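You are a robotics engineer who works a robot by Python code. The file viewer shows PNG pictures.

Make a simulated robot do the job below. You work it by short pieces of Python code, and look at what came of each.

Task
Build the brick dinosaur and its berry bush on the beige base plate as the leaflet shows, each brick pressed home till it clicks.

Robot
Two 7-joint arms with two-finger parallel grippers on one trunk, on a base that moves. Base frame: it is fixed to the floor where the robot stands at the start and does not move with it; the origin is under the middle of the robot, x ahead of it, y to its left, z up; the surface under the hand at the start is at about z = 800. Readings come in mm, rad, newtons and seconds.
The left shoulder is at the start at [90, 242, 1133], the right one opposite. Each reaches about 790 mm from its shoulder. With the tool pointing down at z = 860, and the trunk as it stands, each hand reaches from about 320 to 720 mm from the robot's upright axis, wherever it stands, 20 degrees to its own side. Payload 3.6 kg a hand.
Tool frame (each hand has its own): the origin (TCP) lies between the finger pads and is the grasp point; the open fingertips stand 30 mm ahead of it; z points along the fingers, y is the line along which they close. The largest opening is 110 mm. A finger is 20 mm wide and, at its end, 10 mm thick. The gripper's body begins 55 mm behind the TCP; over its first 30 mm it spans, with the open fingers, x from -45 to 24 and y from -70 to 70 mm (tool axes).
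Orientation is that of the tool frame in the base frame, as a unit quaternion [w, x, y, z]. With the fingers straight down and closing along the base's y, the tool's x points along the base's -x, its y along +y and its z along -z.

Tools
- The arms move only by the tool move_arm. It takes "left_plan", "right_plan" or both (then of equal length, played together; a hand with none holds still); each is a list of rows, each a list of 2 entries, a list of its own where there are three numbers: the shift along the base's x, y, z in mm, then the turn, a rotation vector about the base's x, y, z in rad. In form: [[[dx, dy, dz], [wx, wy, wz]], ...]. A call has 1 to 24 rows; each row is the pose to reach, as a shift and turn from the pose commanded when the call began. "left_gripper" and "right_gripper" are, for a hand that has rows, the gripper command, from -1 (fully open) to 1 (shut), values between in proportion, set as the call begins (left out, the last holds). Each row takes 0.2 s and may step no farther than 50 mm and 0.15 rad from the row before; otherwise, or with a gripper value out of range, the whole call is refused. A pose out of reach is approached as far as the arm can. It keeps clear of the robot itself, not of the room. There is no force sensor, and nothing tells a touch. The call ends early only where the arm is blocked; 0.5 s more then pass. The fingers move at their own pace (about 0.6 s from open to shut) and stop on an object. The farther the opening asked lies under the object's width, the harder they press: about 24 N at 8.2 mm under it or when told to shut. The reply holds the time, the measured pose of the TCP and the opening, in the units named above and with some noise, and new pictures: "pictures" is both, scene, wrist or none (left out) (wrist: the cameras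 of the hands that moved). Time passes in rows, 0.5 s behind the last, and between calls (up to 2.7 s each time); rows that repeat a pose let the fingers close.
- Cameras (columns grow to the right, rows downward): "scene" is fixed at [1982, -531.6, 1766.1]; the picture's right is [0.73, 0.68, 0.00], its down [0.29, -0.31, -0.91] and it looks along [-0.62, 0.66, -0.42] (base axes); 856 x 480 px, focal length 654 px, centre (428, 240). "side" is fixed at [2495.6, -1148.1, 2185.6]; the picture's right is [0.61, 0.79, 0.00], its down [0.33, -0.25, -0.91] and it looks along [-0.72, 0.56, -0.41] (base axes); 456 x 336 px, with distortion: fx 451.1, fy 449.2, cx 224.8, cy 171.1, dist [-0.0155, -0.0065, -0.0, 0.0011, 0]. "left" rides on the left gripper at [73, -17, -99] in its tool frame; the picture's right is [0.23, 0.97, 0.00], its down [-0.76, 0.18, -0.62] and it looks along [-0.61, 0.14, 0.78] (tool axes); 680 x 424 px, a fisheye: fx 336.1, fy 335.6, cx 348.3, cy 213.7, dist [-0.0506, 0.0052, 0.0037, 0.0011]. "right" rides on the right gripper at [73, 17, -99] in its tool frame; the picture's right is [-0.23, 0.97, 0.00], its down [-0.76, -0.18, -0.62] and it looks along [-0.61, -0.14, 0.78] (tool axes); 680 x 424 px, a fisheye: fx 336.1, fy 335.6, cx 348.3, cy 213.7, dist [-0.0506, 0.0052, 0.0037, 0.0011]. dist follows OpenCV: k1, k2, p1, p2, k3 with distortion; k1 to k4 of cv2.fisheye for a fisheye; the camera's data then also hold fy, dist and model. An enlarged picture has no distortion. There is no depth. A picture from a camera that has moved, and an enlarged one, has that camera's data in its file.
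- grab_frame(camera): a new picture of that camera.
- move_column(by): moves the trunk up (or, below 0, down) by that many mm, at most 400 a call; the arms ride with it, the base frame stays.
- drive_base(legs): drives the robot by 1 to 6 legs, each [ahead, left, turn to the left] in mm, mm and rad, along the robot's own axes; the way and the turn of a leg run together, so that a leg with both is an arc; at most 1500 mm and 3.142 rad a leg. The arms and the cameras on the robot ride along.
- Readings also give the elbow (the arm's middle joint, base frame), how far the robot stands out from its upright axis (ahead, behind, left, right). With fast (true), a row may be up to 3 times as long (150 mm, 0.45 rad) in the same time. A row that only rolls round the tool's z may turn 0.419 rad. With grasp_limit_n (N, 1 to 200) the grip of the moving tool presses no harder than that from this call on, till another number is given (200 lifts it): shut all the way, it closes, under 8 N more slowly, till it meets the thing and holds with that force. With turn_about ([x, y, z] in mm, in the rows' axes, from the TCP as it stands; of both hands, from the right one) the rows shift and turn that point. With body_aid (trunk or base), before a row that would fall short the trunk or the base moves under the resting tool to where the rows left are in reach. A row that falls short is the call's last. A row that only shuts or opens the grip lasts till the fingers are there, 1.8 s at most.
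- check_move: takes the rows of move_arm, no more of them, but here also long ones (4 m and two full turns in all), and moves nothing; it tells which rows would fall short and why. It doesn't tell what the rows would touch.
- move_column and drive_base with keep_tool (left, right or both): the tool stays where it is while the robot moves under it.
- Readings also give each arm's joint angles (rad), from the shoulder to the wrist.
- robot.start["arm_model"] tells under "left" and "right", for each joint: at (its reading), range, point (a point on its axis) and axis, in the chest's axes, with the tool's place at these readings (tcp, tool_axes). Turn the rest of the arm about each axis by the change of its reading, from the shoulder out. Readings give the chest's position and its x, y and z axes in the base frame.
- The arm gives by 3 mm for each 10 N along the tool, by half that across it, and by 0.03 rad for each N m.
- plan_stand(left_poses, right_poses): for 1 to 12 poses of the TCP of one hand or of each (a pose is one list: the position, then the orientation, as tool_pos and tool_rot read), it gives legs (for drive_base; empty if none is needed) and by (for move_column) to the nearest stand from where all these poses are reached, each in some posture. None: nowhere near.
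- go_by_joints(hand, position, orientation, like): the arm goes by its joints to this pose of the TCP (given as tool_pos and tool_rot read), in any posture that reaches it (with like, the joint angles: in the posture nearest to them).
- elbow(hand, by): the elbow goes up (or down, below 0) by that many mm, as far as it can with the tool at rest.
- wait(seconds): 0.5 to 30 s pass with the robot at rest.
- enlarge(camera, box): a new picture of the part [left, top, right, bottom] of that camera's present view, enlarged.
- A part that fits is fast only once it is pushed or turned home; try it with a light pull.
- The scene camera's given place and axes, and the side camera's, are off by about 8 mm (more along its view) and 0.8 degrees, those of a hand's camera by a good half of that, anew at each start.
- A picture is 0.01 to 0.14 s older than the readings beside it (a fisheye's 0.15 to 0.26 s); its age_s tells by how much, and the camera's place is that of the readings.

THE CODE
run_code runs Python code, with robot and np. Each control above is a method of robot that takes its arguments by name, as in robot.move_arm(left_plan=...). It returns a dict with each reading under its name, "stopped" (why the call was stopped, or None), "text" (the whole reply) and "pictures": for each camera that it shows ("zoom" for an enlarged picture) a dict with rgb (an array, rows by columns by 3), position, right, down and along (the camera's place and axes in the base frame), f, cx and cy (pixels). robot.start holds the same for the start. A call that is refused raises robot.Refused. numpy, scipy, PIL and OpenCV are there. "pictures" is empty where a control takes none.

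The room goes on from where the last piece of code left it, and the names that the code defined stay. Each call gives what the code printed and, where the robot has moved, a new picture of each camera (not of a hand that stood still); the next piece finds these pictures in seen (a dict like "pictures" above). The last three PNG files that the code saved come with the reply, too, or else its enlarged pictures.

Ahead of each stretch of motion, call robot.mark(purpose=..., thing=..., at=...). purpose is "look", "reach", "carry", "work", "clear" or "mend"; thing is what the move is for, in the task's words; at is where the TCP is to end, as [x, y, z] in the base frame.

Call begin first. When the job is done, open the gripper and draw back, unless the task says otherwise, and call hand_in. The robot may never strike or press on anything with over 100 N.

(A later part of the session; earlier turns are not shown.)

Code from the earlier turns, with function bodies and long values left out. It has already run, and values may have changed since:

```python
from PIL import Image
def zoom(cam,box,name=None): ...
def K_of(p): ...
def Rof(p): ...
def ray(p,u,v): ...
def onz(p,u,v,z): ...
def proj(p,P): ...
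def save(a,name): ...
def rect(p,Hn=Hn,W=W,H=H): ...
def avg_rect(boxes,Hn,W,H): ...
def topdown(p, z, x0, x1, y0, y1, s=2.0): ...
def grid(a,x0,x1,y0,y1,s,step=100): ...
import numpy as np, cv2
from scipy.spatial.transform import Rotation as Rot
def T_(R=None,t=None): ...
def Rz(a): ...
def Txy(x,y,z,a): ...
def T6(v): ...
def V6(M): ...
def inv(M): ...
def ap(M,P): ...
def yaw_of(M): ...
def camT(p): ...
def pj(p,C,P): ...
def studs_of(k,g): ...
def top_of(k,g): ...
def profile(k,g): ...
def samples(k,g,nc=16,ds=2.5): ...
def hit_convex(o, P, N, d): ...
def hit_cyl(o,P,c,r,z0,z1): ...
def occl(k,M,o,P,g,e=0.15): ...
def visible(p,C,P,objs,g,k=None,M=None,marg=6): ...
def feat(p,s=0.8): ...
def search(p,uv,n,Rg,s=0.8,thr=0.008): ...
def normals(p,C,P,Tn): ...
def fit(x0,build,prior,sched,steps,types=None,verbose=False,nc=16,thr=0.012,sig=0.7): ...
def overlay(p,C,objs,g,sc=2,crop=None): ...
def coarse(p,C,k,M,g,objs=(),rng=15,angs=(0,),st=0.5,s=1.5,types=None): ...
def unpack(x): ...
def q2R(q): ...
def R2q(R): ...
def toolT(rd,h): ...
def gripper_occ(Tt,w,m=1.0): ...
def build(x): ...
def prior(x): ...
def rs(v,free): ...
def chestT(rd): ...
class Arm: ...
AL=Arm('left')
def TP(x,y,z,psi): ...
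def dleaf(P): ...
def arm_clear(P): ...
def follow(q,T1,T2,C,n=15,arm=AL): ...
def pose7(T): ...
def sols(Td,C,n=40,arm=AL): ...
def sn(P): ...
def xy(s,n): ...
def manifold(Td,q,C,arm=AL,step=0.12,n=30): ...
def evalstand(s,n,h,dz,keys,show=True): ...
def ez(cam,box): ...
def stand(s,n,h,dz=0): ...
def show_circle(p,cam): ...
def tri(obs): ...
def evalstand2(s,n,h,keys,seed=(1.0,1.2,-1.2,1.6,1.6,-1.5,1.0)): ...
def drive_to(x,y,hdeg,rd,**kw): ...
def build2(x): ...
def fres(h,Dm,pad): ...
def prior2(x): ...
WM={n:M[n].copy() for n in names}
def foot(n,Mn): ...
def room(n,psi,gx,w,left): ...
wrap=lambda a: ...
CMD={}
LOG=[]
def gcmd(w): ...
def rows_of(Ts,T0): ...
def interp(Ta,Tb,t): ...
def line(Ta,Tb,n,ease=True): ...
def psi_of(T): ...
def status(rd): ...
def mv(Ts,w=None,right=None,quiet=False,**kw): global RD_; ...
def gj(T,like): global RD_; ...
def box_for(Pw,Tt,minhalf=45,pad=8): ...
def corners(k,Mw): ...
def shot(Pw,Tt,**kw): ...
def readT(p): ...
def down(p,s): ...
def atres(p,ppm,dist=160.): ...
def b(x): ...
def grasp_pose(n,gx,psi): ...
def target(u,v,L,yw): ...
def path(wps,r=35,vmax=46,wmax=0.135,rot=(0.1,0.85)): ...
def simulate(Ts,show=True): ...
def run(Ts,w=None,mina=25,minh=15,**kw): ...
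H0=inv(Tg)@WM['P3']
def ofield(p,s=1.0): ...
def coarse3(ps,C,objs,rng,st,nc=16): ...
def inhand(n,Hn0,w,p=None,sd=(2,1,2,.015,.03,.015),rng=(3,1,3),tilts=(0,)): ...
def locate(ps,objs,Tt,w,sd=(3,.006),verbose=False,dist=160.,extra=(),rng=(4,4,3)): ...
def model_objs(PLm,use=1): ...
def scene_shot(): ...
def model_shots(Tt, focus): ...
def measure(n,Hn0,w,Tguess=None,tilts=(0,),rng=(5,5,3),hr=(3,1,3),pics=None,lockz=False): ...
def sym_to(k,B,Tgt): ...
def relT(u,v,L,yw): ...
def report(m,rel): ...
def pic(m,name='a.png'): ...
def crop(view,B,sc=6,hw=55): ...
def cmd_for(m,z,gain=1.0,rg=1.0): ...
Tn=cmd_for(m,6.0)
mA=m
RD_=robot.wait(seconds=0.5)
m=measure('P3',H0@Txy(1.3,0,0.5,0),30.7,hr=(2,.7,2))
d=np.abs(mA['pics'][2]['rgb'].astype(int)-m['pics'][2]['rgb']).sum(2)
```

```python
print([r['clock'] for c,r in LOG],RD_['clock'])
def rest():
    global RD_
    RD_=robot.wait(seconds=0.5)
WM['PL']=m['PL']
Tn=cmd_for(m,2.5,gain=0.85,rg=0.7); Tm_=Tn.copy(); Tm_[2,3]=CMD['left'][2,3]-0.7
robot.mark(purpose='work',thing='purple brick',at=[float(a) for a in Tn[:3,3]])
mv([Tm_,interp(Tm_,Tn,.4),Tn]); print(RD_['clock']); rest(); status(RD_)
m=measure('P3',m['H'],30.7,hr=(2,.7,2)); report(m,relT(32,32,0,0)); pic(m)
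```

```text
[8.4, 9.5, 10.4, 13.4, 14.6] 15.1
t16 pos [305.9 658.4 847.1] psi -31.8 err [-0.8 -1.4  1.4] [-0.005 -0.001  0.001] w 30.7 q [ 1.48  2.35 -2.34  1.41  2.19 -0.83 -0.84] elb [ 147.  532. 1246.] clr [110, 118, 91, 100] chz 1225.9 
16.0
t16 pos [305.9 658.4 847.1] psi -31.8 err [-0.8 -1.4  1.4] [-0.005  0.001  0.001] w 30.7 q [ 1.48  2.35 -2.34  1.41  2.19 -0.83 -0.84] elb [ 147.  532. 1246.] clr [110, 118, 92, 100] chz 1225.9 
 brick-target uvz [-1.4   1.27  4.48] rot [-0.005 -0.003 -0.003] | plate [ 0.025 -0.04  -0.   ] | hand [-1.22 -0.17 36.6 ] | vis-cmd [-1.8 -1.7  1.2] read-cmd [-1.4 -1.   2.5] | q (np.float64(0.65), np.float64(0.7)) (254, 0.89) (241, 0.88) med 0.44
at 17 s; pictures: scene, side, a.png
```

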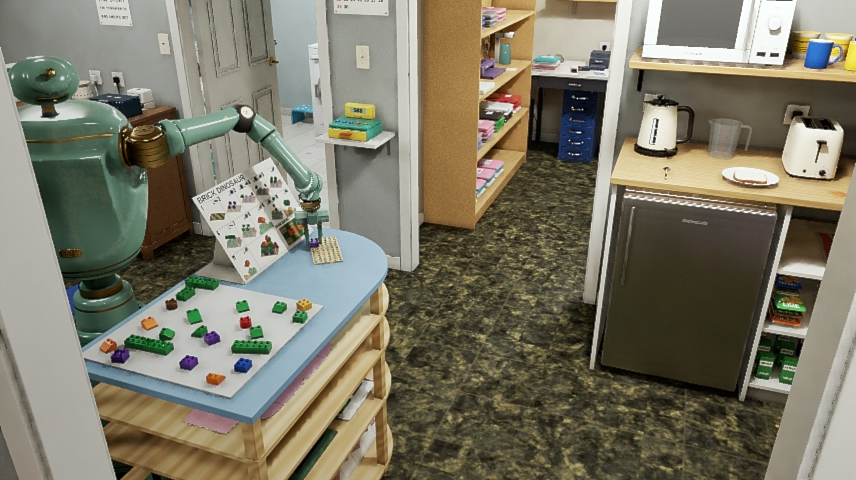

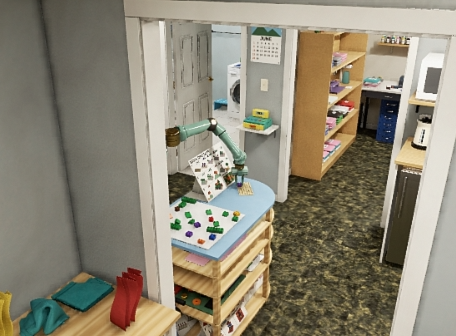

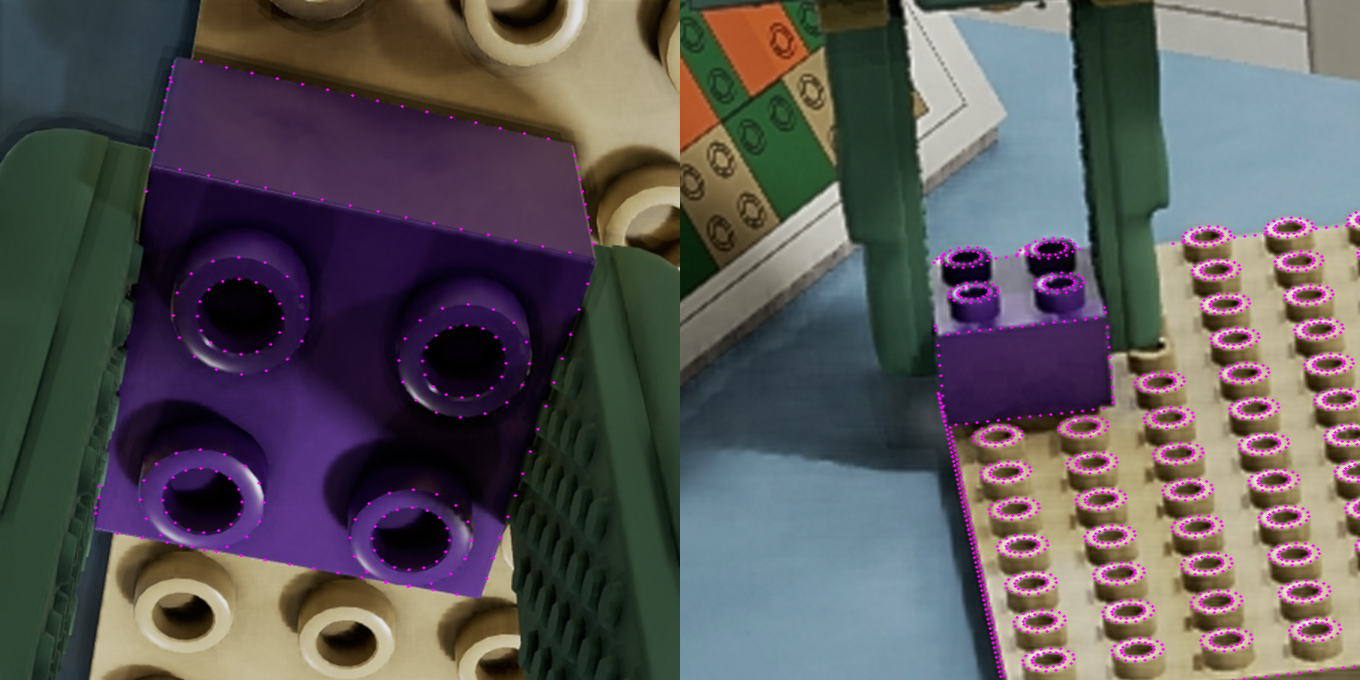

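```python
WM['PL']=m['PL']
def shiftuv(T,du,dv,dz=0):
    T=T.copy(); T[:3,3]+=WM['PL'][:3,:3]@np.array([du,dv,dz]); return T
Tn=shiftuv(CMD['left'],-m['d'][0],-m['d'][1],0)
mv([interp(CMD['left'],Tn,.5),Tn]); rest()
m=measure('P3',m['H'],30.7,hr=(2,.7,2)); report(m,relT(32,32,0,0)); pic(m)
```

```text
t17 pos [305.2 660.7 847.5] psi -31.9 err [-0.9 -1.   1.8] [-0.003 -0.002  0.003] w 30.7 q [ 1.48  2.35 -2.34  1.4   2.2  -0.84 -0.85] elb [ 148.  535. 1247.] clr [110, 117, 91, 101] chz 1225.8 
 brick-target uvz [-1.47  1.12  4.32] rot [-0.007 -0.001 -0.002] | plate [ 0.516 -0.304 -0.001] | hand [-1.32 -0.09 36.77] | vis-cmd [-1.6 -2.8  1.2] read-cmd [-2.2 -1.1  1.7] | q (np.float64(0.66), np.float64(0.7)) (252, 0.9) (241, 0.79) med 0.43
at 18 s; pictures: scene, side, a.png
```

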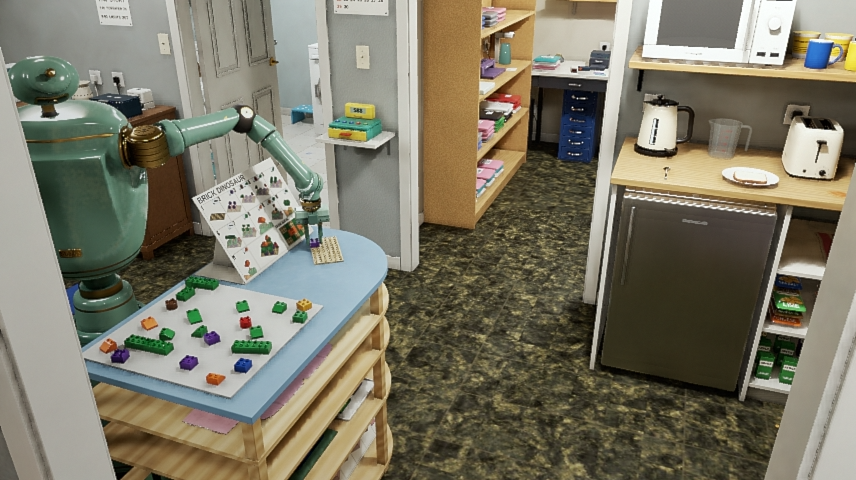

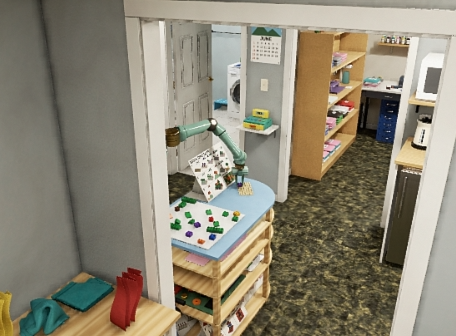

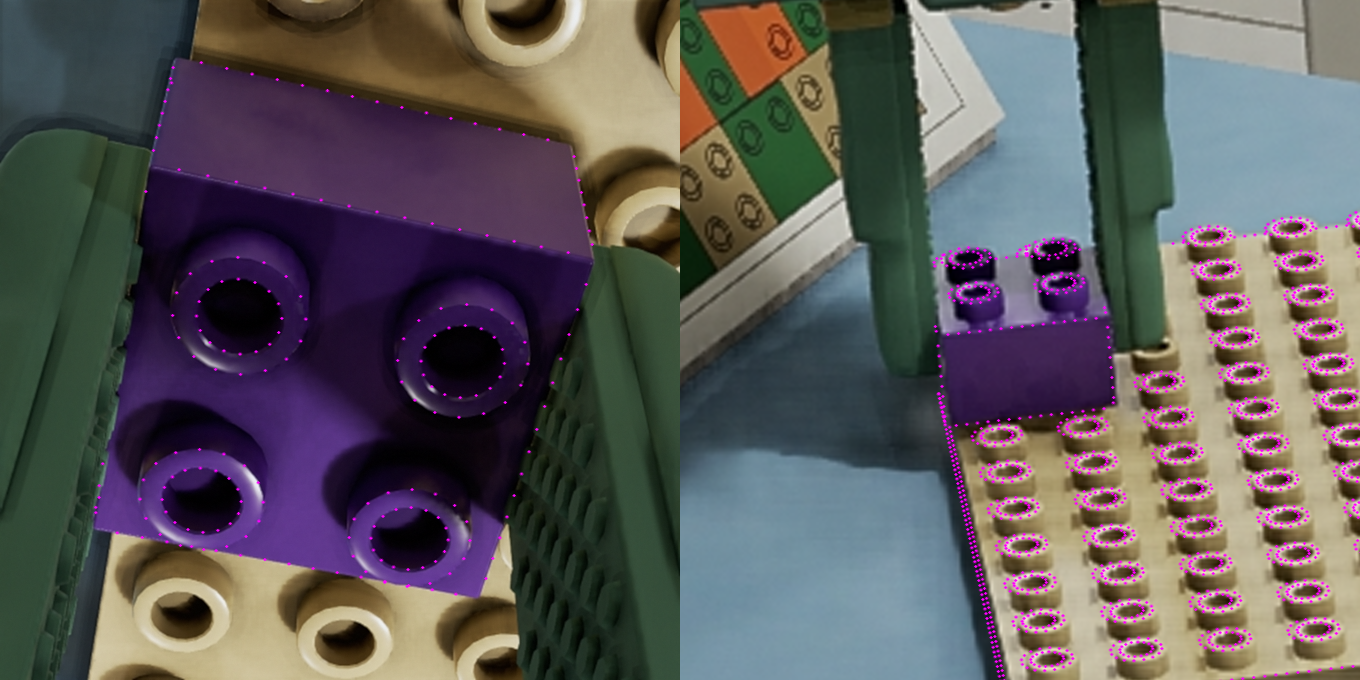

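```python
WM['PL']=m['PL']
robot.mark(purpose='mend',thing='purple brick',at=[float(a) for a in CMD['left'][:3,3]+[0,0,4]])
Tn=shiftuv(CMD['left'],0,0,4.0)
mv([Tn]); rest()
m=measure('P3',m['H'],30.7,hr=(2,.7,2)); report(m,relT(32,32,0,0))
```

```text
t19 pos [307.2 662.4 848.7] psi -31.9 err [ 1.1  0.7 -1. ] [-0.005  0.001  0.003] w 30.7 q [ 1.48  2.35 -2.33  1.4   2.2  -0.85 -0.85] elb [ 146.  535. 1247.] clr [110, 118, 93, 103] chz 1225.8 
 brick-target uvz [-1.19 -0.42  6.51] rot [-0.011 -0.001 -0.001] | plate [ 0.119 -0.081 -0.002] | hand [-1.41 -0.01 36.88] | vis-cmd [-1.2 -1.2 -0.5] read-cmd [-0.1 -0.1  0.3] | q (np.float64(0.66), np.float64(0.72)) (254, 0.89) (241, 0.85) med 0.43
at 19 s; pictures: scene, side, 137_zoom.png, 138_zoom.png, 139_zoom.png
```

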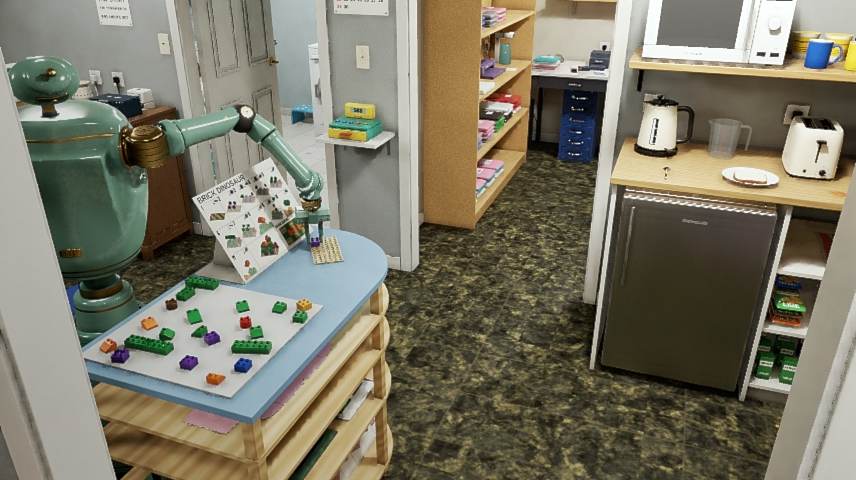

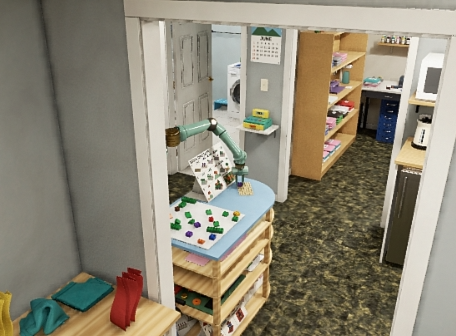

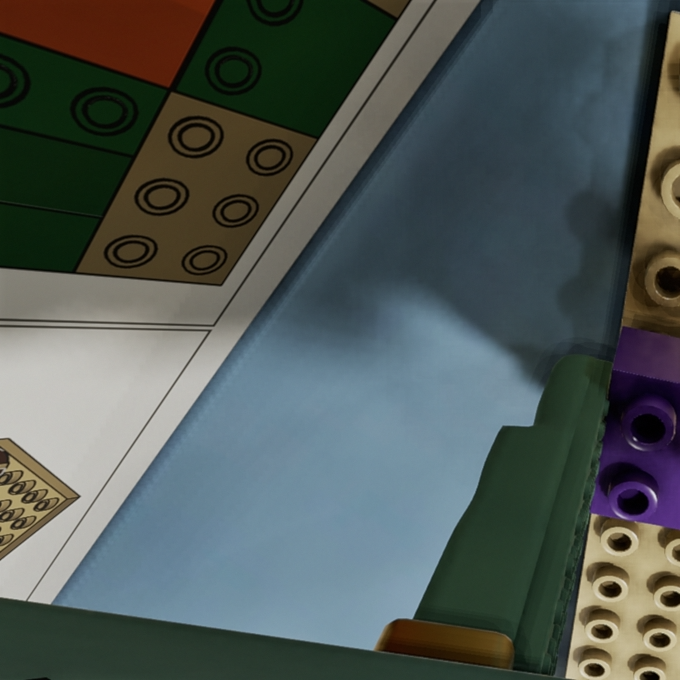

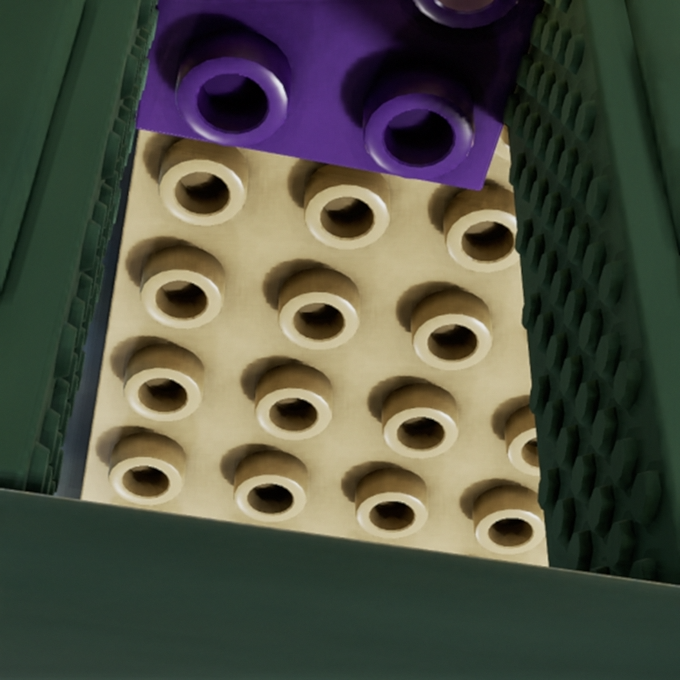

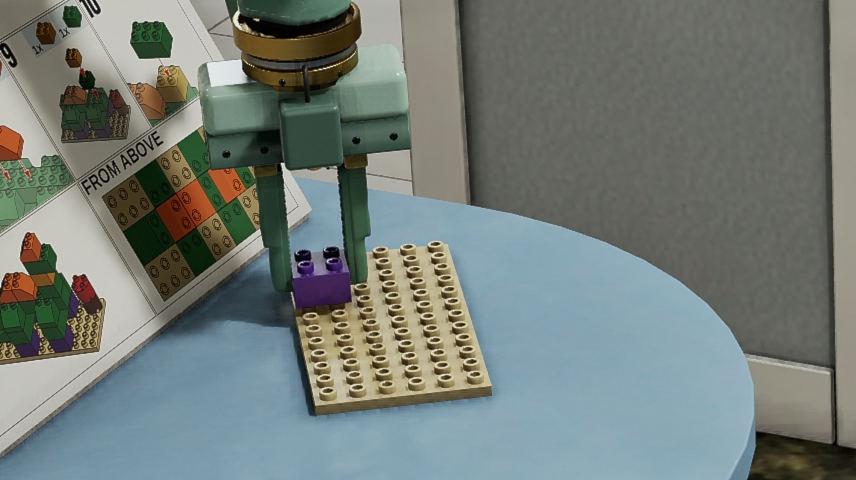

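```python
WM['PL']=m['PL']
robot.mark(purpose='carry',thing='purple brick',at=[float(a) for a in CMD['left'][:3,3]-[0,0,6]])
def small(m,name='a.png'):
    pic(m,name); a=np.array(Image.open(name)); save(cv2.resize(a,None,fx=.6,fy=.6,interpolation=cv2.INTER_AREA),name)
Tn=cmd_for(m,5.4,gain=1.0,rg=0.4)
mv([Tn]); rest()
m=measure('P3',m['H'],30.7,hr=(2,.7,2)); report(m,relT(32,32,0,0)); small(m)
```

```text
t20 pos [305.5 660.8 849.3] psi -31.9 err [ 0.4 -1.5  0.7] [0.002 0.002 0.004] w 30.7 q [ 1.48  2.35 -2.33  1.39  2.21 -0.86 -0.85] elb [ 147.  534. 1244.] clr [110, 117, 92, 103] chz 1225.8 
 brick-target uvz [0.06 0.2  5.9 ] rot [-0.001 -0.005 -0.   ] | plate [ 0.03  -0.089 -0.001] | hand [-1.34 -0.04 36.81] | vis-cmd [-1.2 -1.3 -0.1] read-cmd [-0.6  0.7  1.4] | q (np.float64(0.66), np.float64(0.69)) (254, 0.91) (241, 0.83) med 0.41
at 21 s; pictures: scene, side, a.png
```

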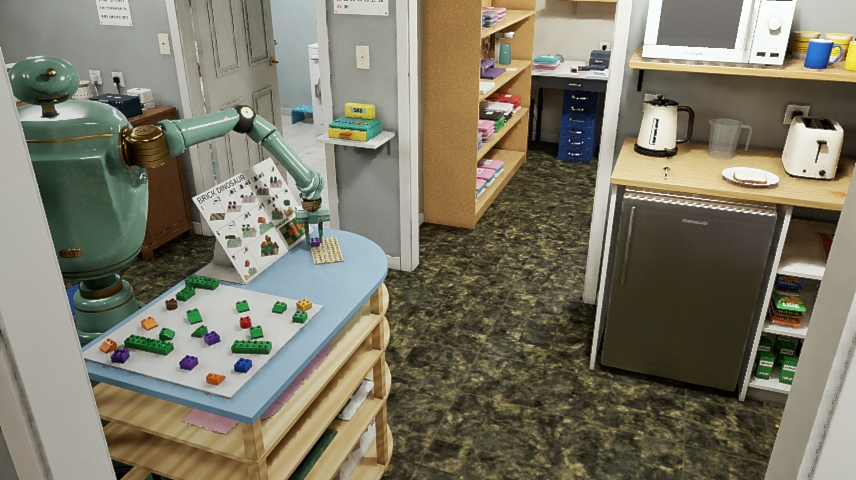

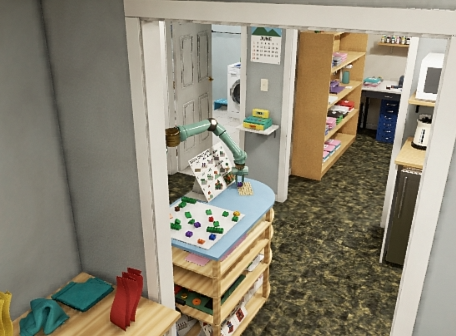

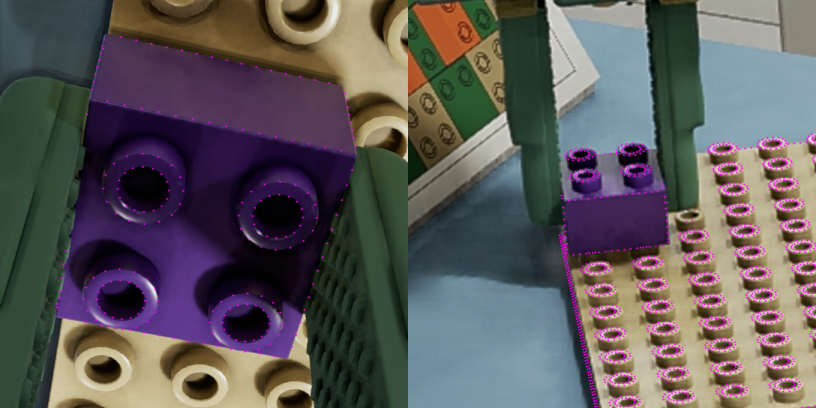

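```python
WM['PL']=m['PL']
robot.mark(purpose='work',thing='purple brick',at=[float(a) for a in CMD['left'][:3,3]-[0,0,6]])
Tn=shiftuv(CMD['left'],0,0,-5.4)
mv([interp(CMD['left'],Tn,.5),Tn]); rest()
m=measure('P3',m['H'],30.7,hr=(2,.7,2)); report(m,relT(32,32,0,0)); small(m)
```

```text
t21 pos [304.8 663.3 848.4] psi -31.9 err [-0.3  1.   5.2] [-0.001  0.001  0.004] w 30.7 q [ 1.5   2.35 -2.34  1.38  2.21 -0.86 -0.86] elb [ 148.  535. 1242.] clr [110, 116, 90, 102] chz 1226.0 
 brick-target uvz [0.96 0.04 4.42] rot [-0.002 -0.002  0.   ] | plate [-0.015 -0.084 -0.   ] | hand [-1.35 -0.05 36.83] | vis-cmd [-1.9 -0.6  3.9] read-cmd [-1.6  0.8  4.2] | q (np.float64(0.66), np.float64(0.69)) (254, 0.9) (241, 0.85) med 0.41
at 22 s; pictures: scene, side, a.png
```

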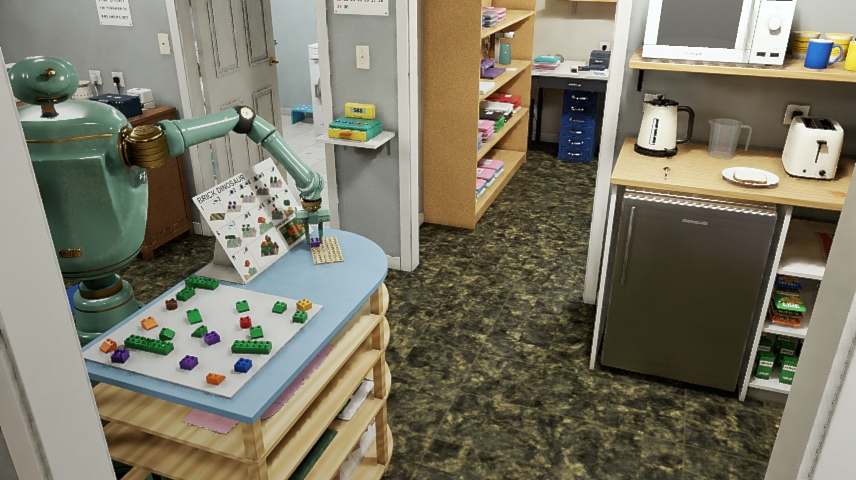

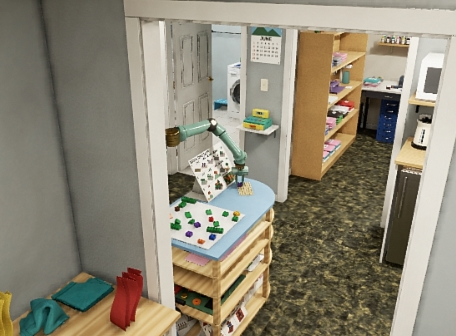

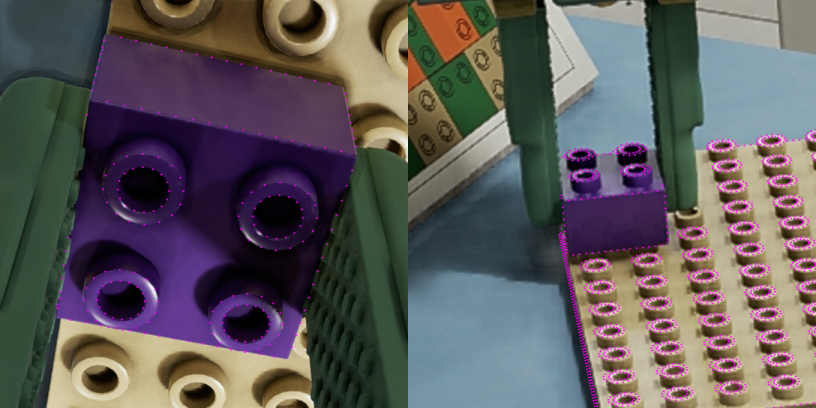

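```python
WM['PL']=m['PL']
Tn=shiftuv(CMD['left'],-0.6,0,-4.2)
mv([interp(CMD['left'],Tn,.5),Tn]); rest()
m=measure('P3',m['H'],30.7,hr=(2,.7,4)); report(m,relT(32,32,0,0)); small(m)
```

```text
t22 pos [304.6 663.3 848. ] psi -31.9 err [-1.   1.3  9. ] [-0.003  0.001  0.003] w 30.7 q [ 1.5   2.35 -2.34  1.38  2.21 -0.86 -0.86] elb [ 147.  536. 1240.] clr [111, 116, 90, 102] chz 1227.0 
 brick-target uvz [1.03 0.12 4.28] rot [0.    0.012 0.001] | plate [-0.027 -0.085  0.   ] | hand [-1.48 -0.13 36.51] | vis-cmd [-2.5 -0.2  7.6] read-cmd [-1.4  0.6  9. ] | q (np.float64(0.65), np.float64(0.68)) (257, 0.89) (241, 0.85) med 0.41
at 23 s; pictures: scene, side, a.png
```

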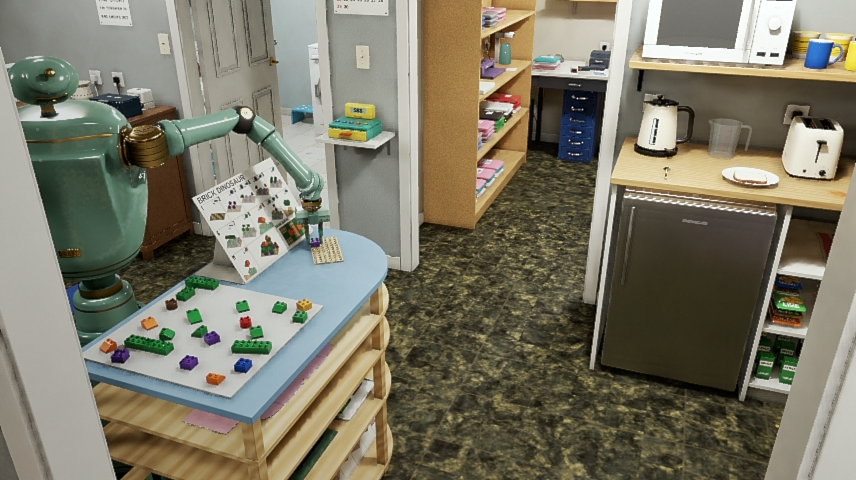

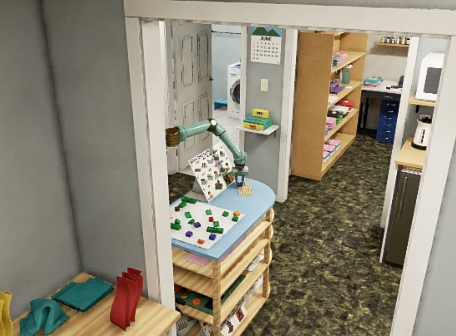

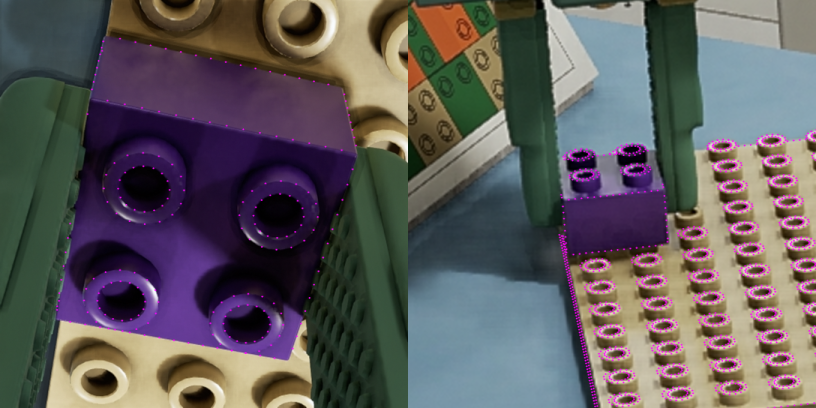

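```python
MLOG=[]
def meas(n,H,w,rel,**kw):
    global m
    m=measure(n,H,w,**kw); report(m,rel); WM['PL']=m['PL']
    MLOG.append(dict(i=len(LOG),cmd=CMD['left'].copy(),T=m['T'],d=m['d'],r=m['r'],q=np.array(RD_['left_joint angles']),C=chestT(RD_),n=n))
    e=m['T'][:3,3]-CMD['left'][:3,3]; rv=Rot.from_matrix(m['T'][:3,:3]@CMD['left'][:3,:3].T).as_rotvec(); Rp=m['PL'][:3,:3].T
    print('   arm error uvz',(Rp@e).round(2),(Rp@rv).round(4),'q',RD_['left_joint angles'])
    return m
WM['PL']=m['PL']
robot.mark(purpose='mend',thing='purple brick',at=[float(a) for a in CMD['left'][:3,3]+[0,0,8]])
Tn=shiftuv(CMD['left'],0.5,0,8.9)
mv([interp(CMD['left'],Tn,.6),Tn]); rest()
meas('P3',m['H'],30.7,relT(32,32,0,0),hr=(2,.7,2)); small(m)
```

```text
t24 pos [304.7 663.2 848.6] psi -31.9 err [-0.5  1.   0.7] [0.002 0.004 0.004] w 30.7 q [ 1.49  2.35 -2.34  1.39  2.21 -0.86 -0.86] elb [ 145.  535. 1242.] clr [109, 116, 91, 103] chz 1225.6 
 brick-target uvz [ 1.04 -0.04  5.14] rot [ 0.007  0.012 -0.003] | plate [-0.151  0.04   0.003] | hand [-1.41 -0.22 36.38] | vis-cmd [-1.7 -0.5 -0.5] read-cmd [-1.1  1.3  0.8] | q (np.float64(0.65), np.float64(0.68)) (254, 0.89) (238, 0.83) med 0.42
   arm error uvz [ 1.18  1.27 -0.55] [ 0.0023 -0.006  -0.0057] q [1.491, 2.349, -2.337, 1.386, 2.21, -0.86, -0.855]
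at 24 s; pictures: scene, side, a.png
```

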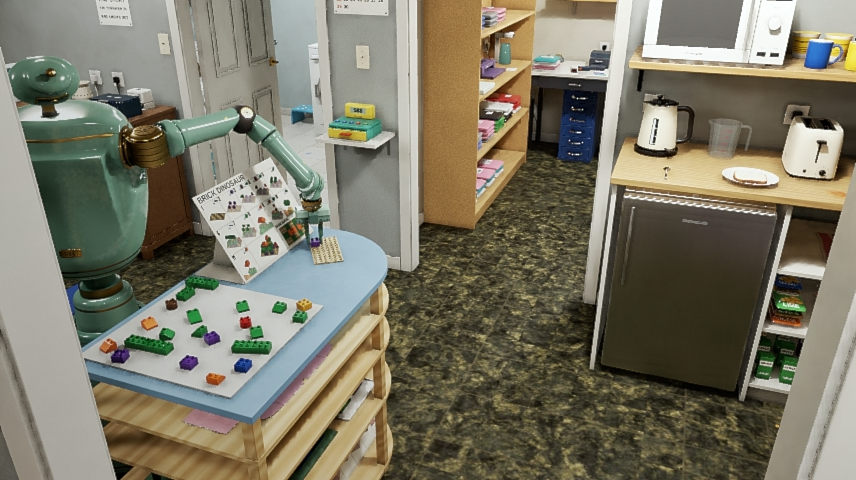

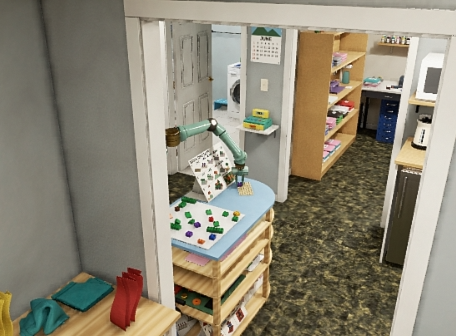

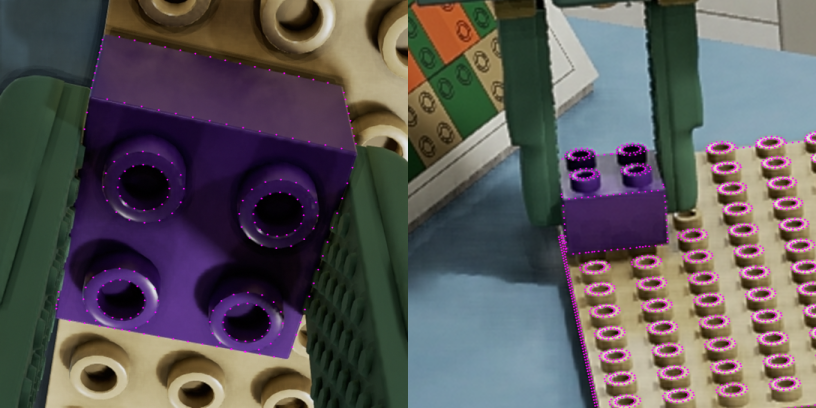

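```python
Rp=WM['PL'][:3,:3].T
for c,r in LOG:
    C=chestT(r); Tf=AL.fk(r['left_joint angles'],C)[0]; Tr=toolT(r,'left')
    print(r['clock'],'q',r['left_joint angles'],'chest',r['chest position'],'yaw %.4f pitch %.4f roll %.4f'%(yaw_of(C),C[2,0],C[2,1]),r['robot x, y, heading'],'fk-cmd',(Rp@(Tf[:3,3]-c[:3,3])).round(1),'read-cmd',(Rp@(Tr[:3,3]-c[:3,3])).round(1))
C=chestT(RD_); T,P,J=AL.jac(np.array(RD_['left_joint angles']),C)
Jb=np.vstack([Rp@J[:3]*300,Rp@J[3:]]); print(Jb.round(2))
Ji=np.linalg.pinv(J); print('dq per mm u,v,z (mrad)'); print((Ji[:,:3]@Rp.T/300*1000).T.round(2))
```

```text
8.4 q [0.675, 1.777, -1.267, 1.915, 1.77, -1.005, 1.353] chest [-11.3, 47.5, 1226.6] yaw -0.6781 pitch -0.1142 roll -0.0004 [-42.6, 73.1, -0.677] fk-cmd [ 1.1 -0.8  0.5] read-cmd [-0.   0.3  0.7]
9.5 q [0.641, 1.698, -1.302, 1.857, 1.691, -0.935, 1.365] chest [-11.4, 47.2, 1226.6] yaw -0.6781 pitch -0.1143 roll -0.0002 [-42.6, 73.1, -0.678] fk-cmd [1.2 1.6 0.6] read-cmd [-0.4  1.4  0.3]
10.4 q [0.641, 1.698, -1.299, 1.854, 1.695, -0.939, 1.363] chest [-11.4, 47.2, 1226.6] yaw -0.6781 pitch -0.1143 roll -0.0002 [-42.6, 73.1, -0.678] fk-cmd [0.5 0.6 1.2] read-cmd [-0.4  1.2  0.9]
13.4 q [1.468, 2.367, -2.316, 1.407, 2.222, -0.864, -0.853] chest [-10.6, 46.7, 1225.8] yaw -0.6781 pitch -0.1147 roll -0.0002 [-42.6, 73.1, -0.678] fk-cmd [ 2.9  0.3 -0.2] read-cmd [ 2.6  0.6 -0.1]
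14.6 q [1.485, 2.356, -2.33, 1.4, 2.206, -0.85, -0.855] chest [-10.4, 46.8, 1225.8] yaw -0.6781 pitch -0.1147 roll -0.0003 [-42.6, 73.1, -0.678] fk-cmd [ 1.3  0.5 -0.1] read-cmd [ 2.  -0.7 -0.8]
16.0 q [1.48, 2.349, -2.339, 1.407, 2.192, -0.833, -0.841] chest [-10.9, 46.3, 1225.9] yaw -0.6780 pitch -0.1147 roll 0.0003 [-42.6, 73.1, -0.678] fk-cmd [0.4 1.6 1.8] read-cmd [-0.1  1.6  1.4]
17.2 q [1.485, 2.347, -2.339, 1.4, 2.197, -0.84, -0.846] chest [-10.9, 46.3, 1225.8] yaw -0.6782 pitch -0.1147 roll 0.0003 [-42.6, 73.1, -0.678] fk-cmd [-1.7  2.   1.4] read-cmd [0.3 1.3 1.8]
18.9 q [1.478, 2.349, -2.33, 1.398, 2.201, -0.848, -0.846] chest [-10.6, 46.8, 1225.8] yaw -0.6781 pitch -0.1146 roll -0.0002 [-42.6, 73.1, -0.678] fk-cmd [-0.4 -0.2  0.2] read-cmd [-0.5 -1.2 -1. ]
20.1 q [1.484, 2.347, -2.334, 1.389, 2.211, -0.86, -0.852] chest [-10.5, 46.8, 1225.8] yaw -0.6781 pitch -0.1147 roll -0.0003 [-42.6, 73.1, -0.678] fk-cmd [-0.7  0.1  0.4] read-cmd [-1.1  1.   0.7]
21.1 q [1.496, 2.347, -2.34, 1.379, 2.211, -0.86, -0.859] chest [-11.2, 46.0, 1226.0] yaw -0.6780 pitch -0.1145 roll 0.0008 [-42.6, 73.1, -0.677] fk-cmd [-0.1 -0.3  4.6] read-cmd [ 0.8 -0.7  5.2]
22.2 q [1.501, 2.346, -2.344, 1.375, 2.21, -0.859, -0.859] chest [-12.2, 46.3, 1227.0] yaw -0.6777 pitch -0.1145 roll 0.0016 [-42.7, 73.1, -0.677] fk-cmd [ 1.8 -0.6  9.2] read-cmd [ 1.6 -0.6  9. ]
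23.5 q [1.491, 2.349, -2.337, 1.386, 2.21, -0.86, -0.855] chest [-10.2, 47.9, 1225.6] yaw -0.6783 pitch -0.1147 roll -0.0002 [-42.6, 73.1, -0.678] fk-cmd [-0.1 -0.9 -0.3] read-cmd [ 0.9 -0.6  0.7]
[[-373.12  434.47 -358.71 -278.05 -112.75 -108.08    0.05]
 [  46.16   30.54 -238.33  310.62   60.41 -124.04    0.07]
 [-159.17   84.05  186.76 -101.96   -0.94   -0.65    0.  ]
 [   0.12   -0.19   -0.6     0.68    0.31   -0.66   -0.01]
 [   0.99    0.02    0.79    0.41    0.59    0.57    0.  ]
 [   0.      0.98   -0.14   -0.61    0.74    0.49    1.  ]]
dq per mm u,v,z (mrad)
[[ 1.13  1.93 -0.57 -1.22  0.45 -0.85 -2.63]
 [-2.65  1.36  0.05  5.36 -2.58  3.35  2.2 ]
 [-3.32  1.14  3.22  2.21  0.85 -1.19  0.62]]
at 24 s; pictures: none, as the robot has not moved
```

```python
robot.mark(purpose='carry',thing='purple brick',at=[float(a) for a in CMD['left'][:3,3]-[0,0,5]])
Tn=shiftuv(CMD['left'],-1.15,0.0,0)
mv([Tn]); rest()
meas('P3',m['H'],30.7,relT(32,32,0,0),hr=(1,.7,1)); small(m)
```

```text
t24 pos [305.  661.8 848.4] psi -31.9 err [-1.2  0.2  0.5] [0.002 0.004 0.004] w 30.7 q [ 1.49  2.35 -2.34  1.39  2.21 -0.86 -0.85] elb [ 150.  533. 1244.] clr [109, 116, 92, 103] chz 1225.7 
 brick-target uvz [-0.18 -0.01  4.78] rot [ 0.005  0.012 -0.003] | plate [-0.094 -0.056  0.002] | hand [-1.44 -0.14 36.38] | vis-cmd [-1.6 -0.6 -0.9] read-cmd [-2.6  0.9  0.7] | q (np.float64(0.67), np.float64(0.7)) (258, 0.91) (239, 0.87) med 0.43
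   arm error uvz [ 1.01  1.38 -0.9 ] [ 0.0019 -0.0058 -0.0044] q [1.489, 2.346, -2.339, 1.388, 2.208, -0.859, -0.852]
at 25 s; pictures: scene, side, a.png
```

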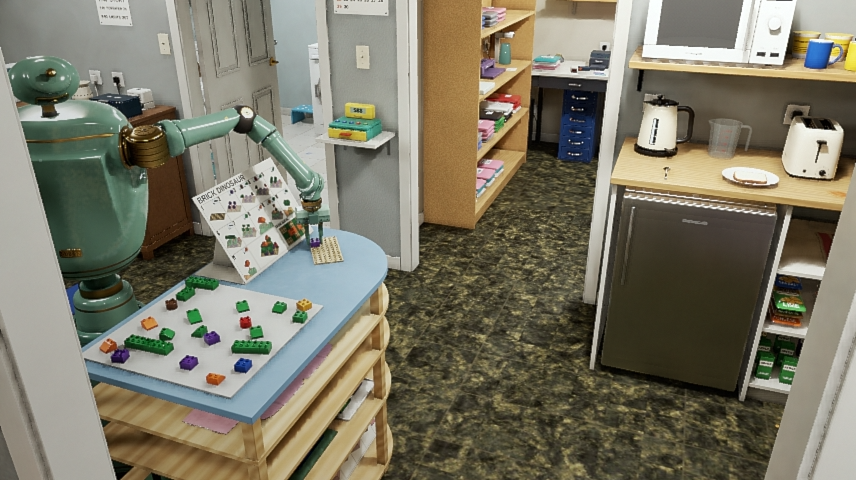

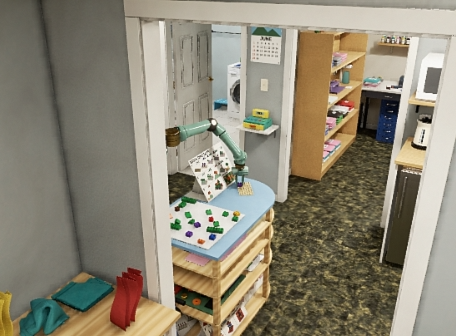

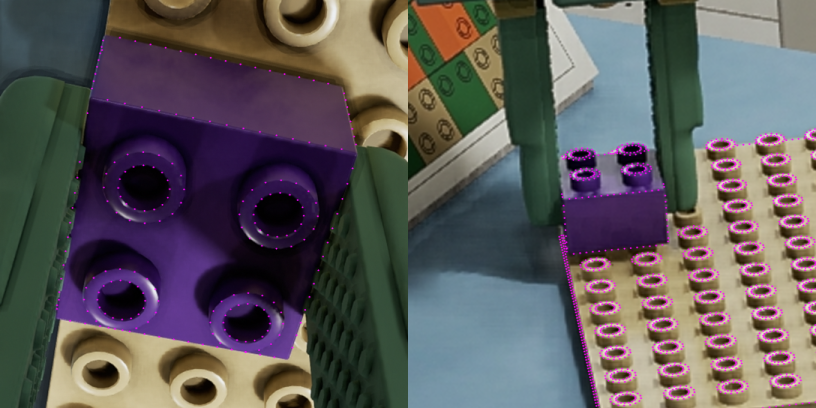

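```python
robot.mark(purpose='work',thing='purple brick',at=[float(a) for a in CMD['left'][:3,3]-[0,0,5]])
Tn=shiftuv(CMD['left'],0,0,-5.0)
mv([interp(CMD['left'],Tn,.3),Tn]); rest()
meas('P3',m['H'],30.7,relT(32,32,0,0),hr=(1,.7,1)); small(m)
```

```text
t26 pos [305.5 661.4 845.4] psi -31.9 err [-0.7 -0.2  2.5] [-0.003  0.001  0.004] w 30.7 q [ 1.5   2.34 -2.35  1.38  2.21 -0.86 -0.85] elb [ 147.  536. 1240.] clr [110, 115, 90, 101] chz 1226.2 
 brick-target uvz [-0.15  0.09  2.82] rot [ 0.006  0.011 -0.003] | plate [ 0.03 -0.07 -0.  ] | hand [-1.43 -0.22 36.42] | vis-cmd [-1.6 -0.6  2.2] read-cmd [-1.7  0.7  3.5] | q (np.float64(0.66), np.float64(0.69)) (254, 0.9) (238, 0.9) med 0.45
   arm error uvz [1.05 1.37 2.18] [ 0.0006 -0.0063 -0.0035] q [1.499, 2.342, -2.346, 1.379, 2.206, -0.857, -0.853]
at 26 s; pictures: scene, side, a.png
```

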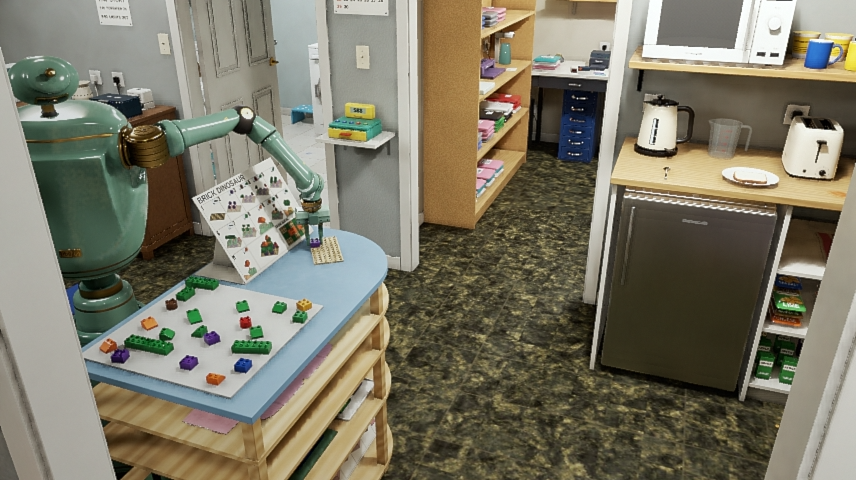

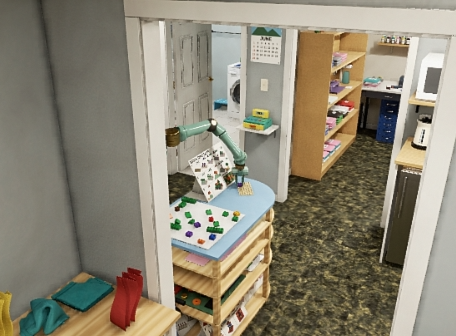

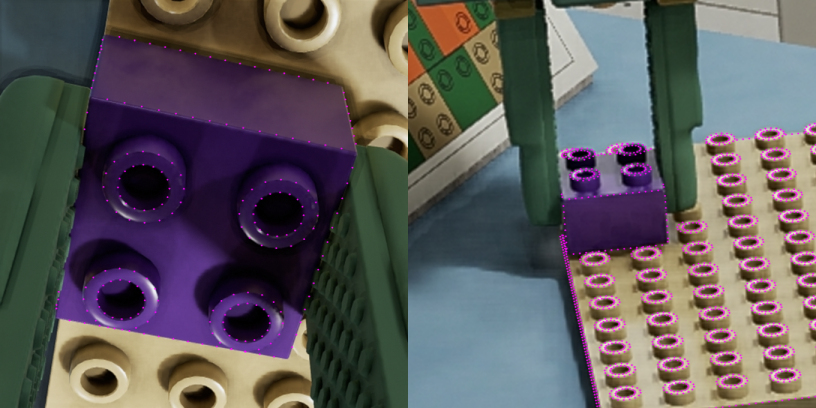

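```python
Tn=shiftuv(CMD['left'],0,0,-6.0)
mv(line(CMD['left'],Tn,3,False)); rest()
meas('P3',m['H'],30.7,relT(32,32,0,0),hr=(1,.7,3)); small(m)
```

```text
t27 pos [306.4 660.8 842.6] psi -31.8 err [ 0.2 -0.8  5.7] [-0.002  0.003  0.001] w 30.7 q [ 1.51  2.34 -2.36  1.37  2.2  -0.86 -0.86] elb [ 149.  537. 1241.] clr [109, 113, 88, 100] chz 1225.5 
 brick-target uvz [-0.11  0.1   0.37] rot [ 0.005  0.007 -0.002] | plate [-0.002 -0.018 -0.   ] | hand [-1.36 -0.23 36.35] | vis-cmd [-1.5 -0.7  5.7] read-cmd [-1.4 -0.1  6. ] | q (np.float64(0.67), np.float64(0.71)) (253, 0.89) (232, 0.9) med 0.45
   arm error uvz [0.94 1.36 5.65] [ 0.0002 -0.0085 -0.0033] q [1.511, 2.337, -2.356, 1.368, 2.204, -0.855, -0.853]
at 27 s; pictures: scene, side, a.png
```

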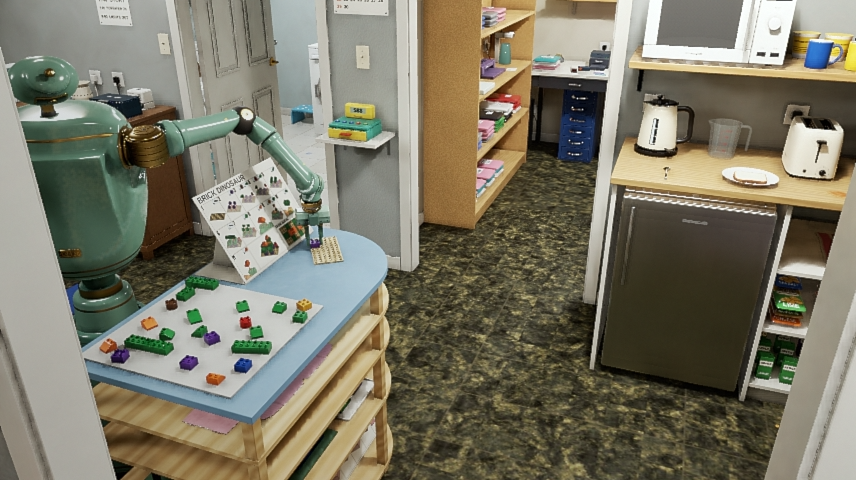

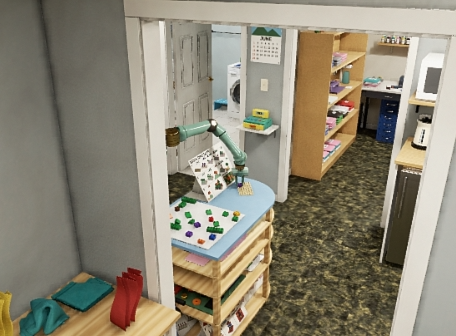

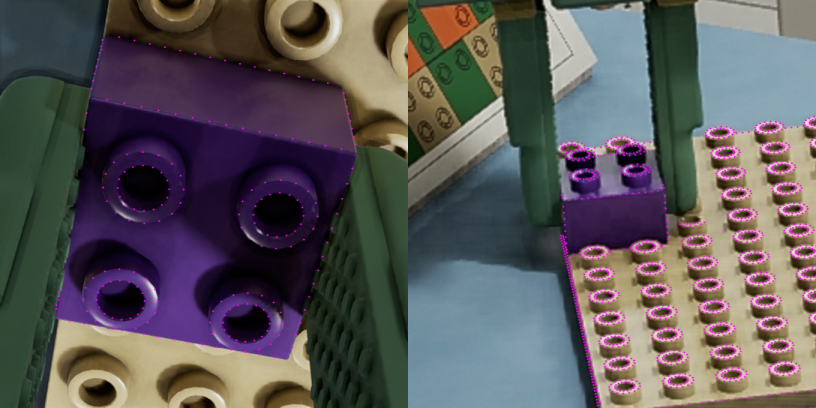

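```python
Tn=shiftuv(CMD['left'],0,0,-3.5)
mv(line(CMD['left'],Tn,2,False)); rest()
meas('P3',m['H'],30.7,relT(32,32,0,0),hr=(1,.7,3))
mP=m
up=(m['T'][2,3]-CMD['left'][2,3])+0.7+1.5
Tn=shiftuv(CMD['left'],0,0,up)
mv(line(CMD['left'],Tn,2,False)); rest()
meas('P3',m['H'],30.7,relT(32,32,0,0),hr=(1,.7,2)); pic(m)
sp=m['pics'][2]; save(np.hstack([cv2.resize(a['pics'][2]['rgb'][230:430,270:510],None,fx=3,fy=3,interpolation=cv2.INTER_CUBIC) for a in (mP,m)]),'b.png')
```

```text
t28 pos [306.4 660.8 842.5] psi -31.9 err [ 0.2 -0.8  9.1] [-0.002  0.003  0.004] w 30.7 q [ 1.52  2.34 -2.36  1.36  2.21 -0.86 -0.86] elb [ 149.  537. 1238.] clr [109, 112, 88, 100] chz 1225.6 
 brick-target uvz [-0.13  0.06  0.41] rot [ 0.004  0.008 -0.002] | plate [-0.022 -0.05  -0.   ] | hand [-1.36 -0.18 36.19] | vis-cmd [-1.5 -0.6  9. ] read-cmd [-1.4  0.1  9.4] | q (np.float64(0.67), np.float64(0.71)) (252, 0.89) (232, 0.87) med 0.45
   arm error uvz [0.93 1.31 9.04] [ 0.0004 -0.0075 -0.0035] q [1.517, 2.335, -2.36, 1.361, 2.208, -0.859, -0.859]
t30 pos [307.2 662.2 844.9] psi -31.8 err [1.  0.6 0.3] [-0.     0.003  0.001] w 30.7 q [ 1.5   2.34 -2.35  1.37  2.21 -0.86 -0.85] elb [ 148.  538. 1241.] clr [109, 114, 90, 103] chz 1226.1 
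 brick-target uvz [-0.04  0.02  0.55] rot [ 0.002  0.007 -0.001] | plate [ 2.371 -0.811  0.   ] | hand [-1.27 -0.14 36.08] | vis-cmd [-3.1  1.3 -2.2] read-cmd [0.  1.9 1.5] | q (np.float64(0.66), np.float64(0.66)) (254, 0.89) (232, 0.79) med 0.47
   arm error uvz [ 3.29  0.51 -2.18] [ 0.0008 -0.0078 -0.0032] q [1.503, 2.34, -2.346, 1.374, 2.208, -0.862, -0.853]
at 30 s; pictures: scene, side, a.png, b.png
```

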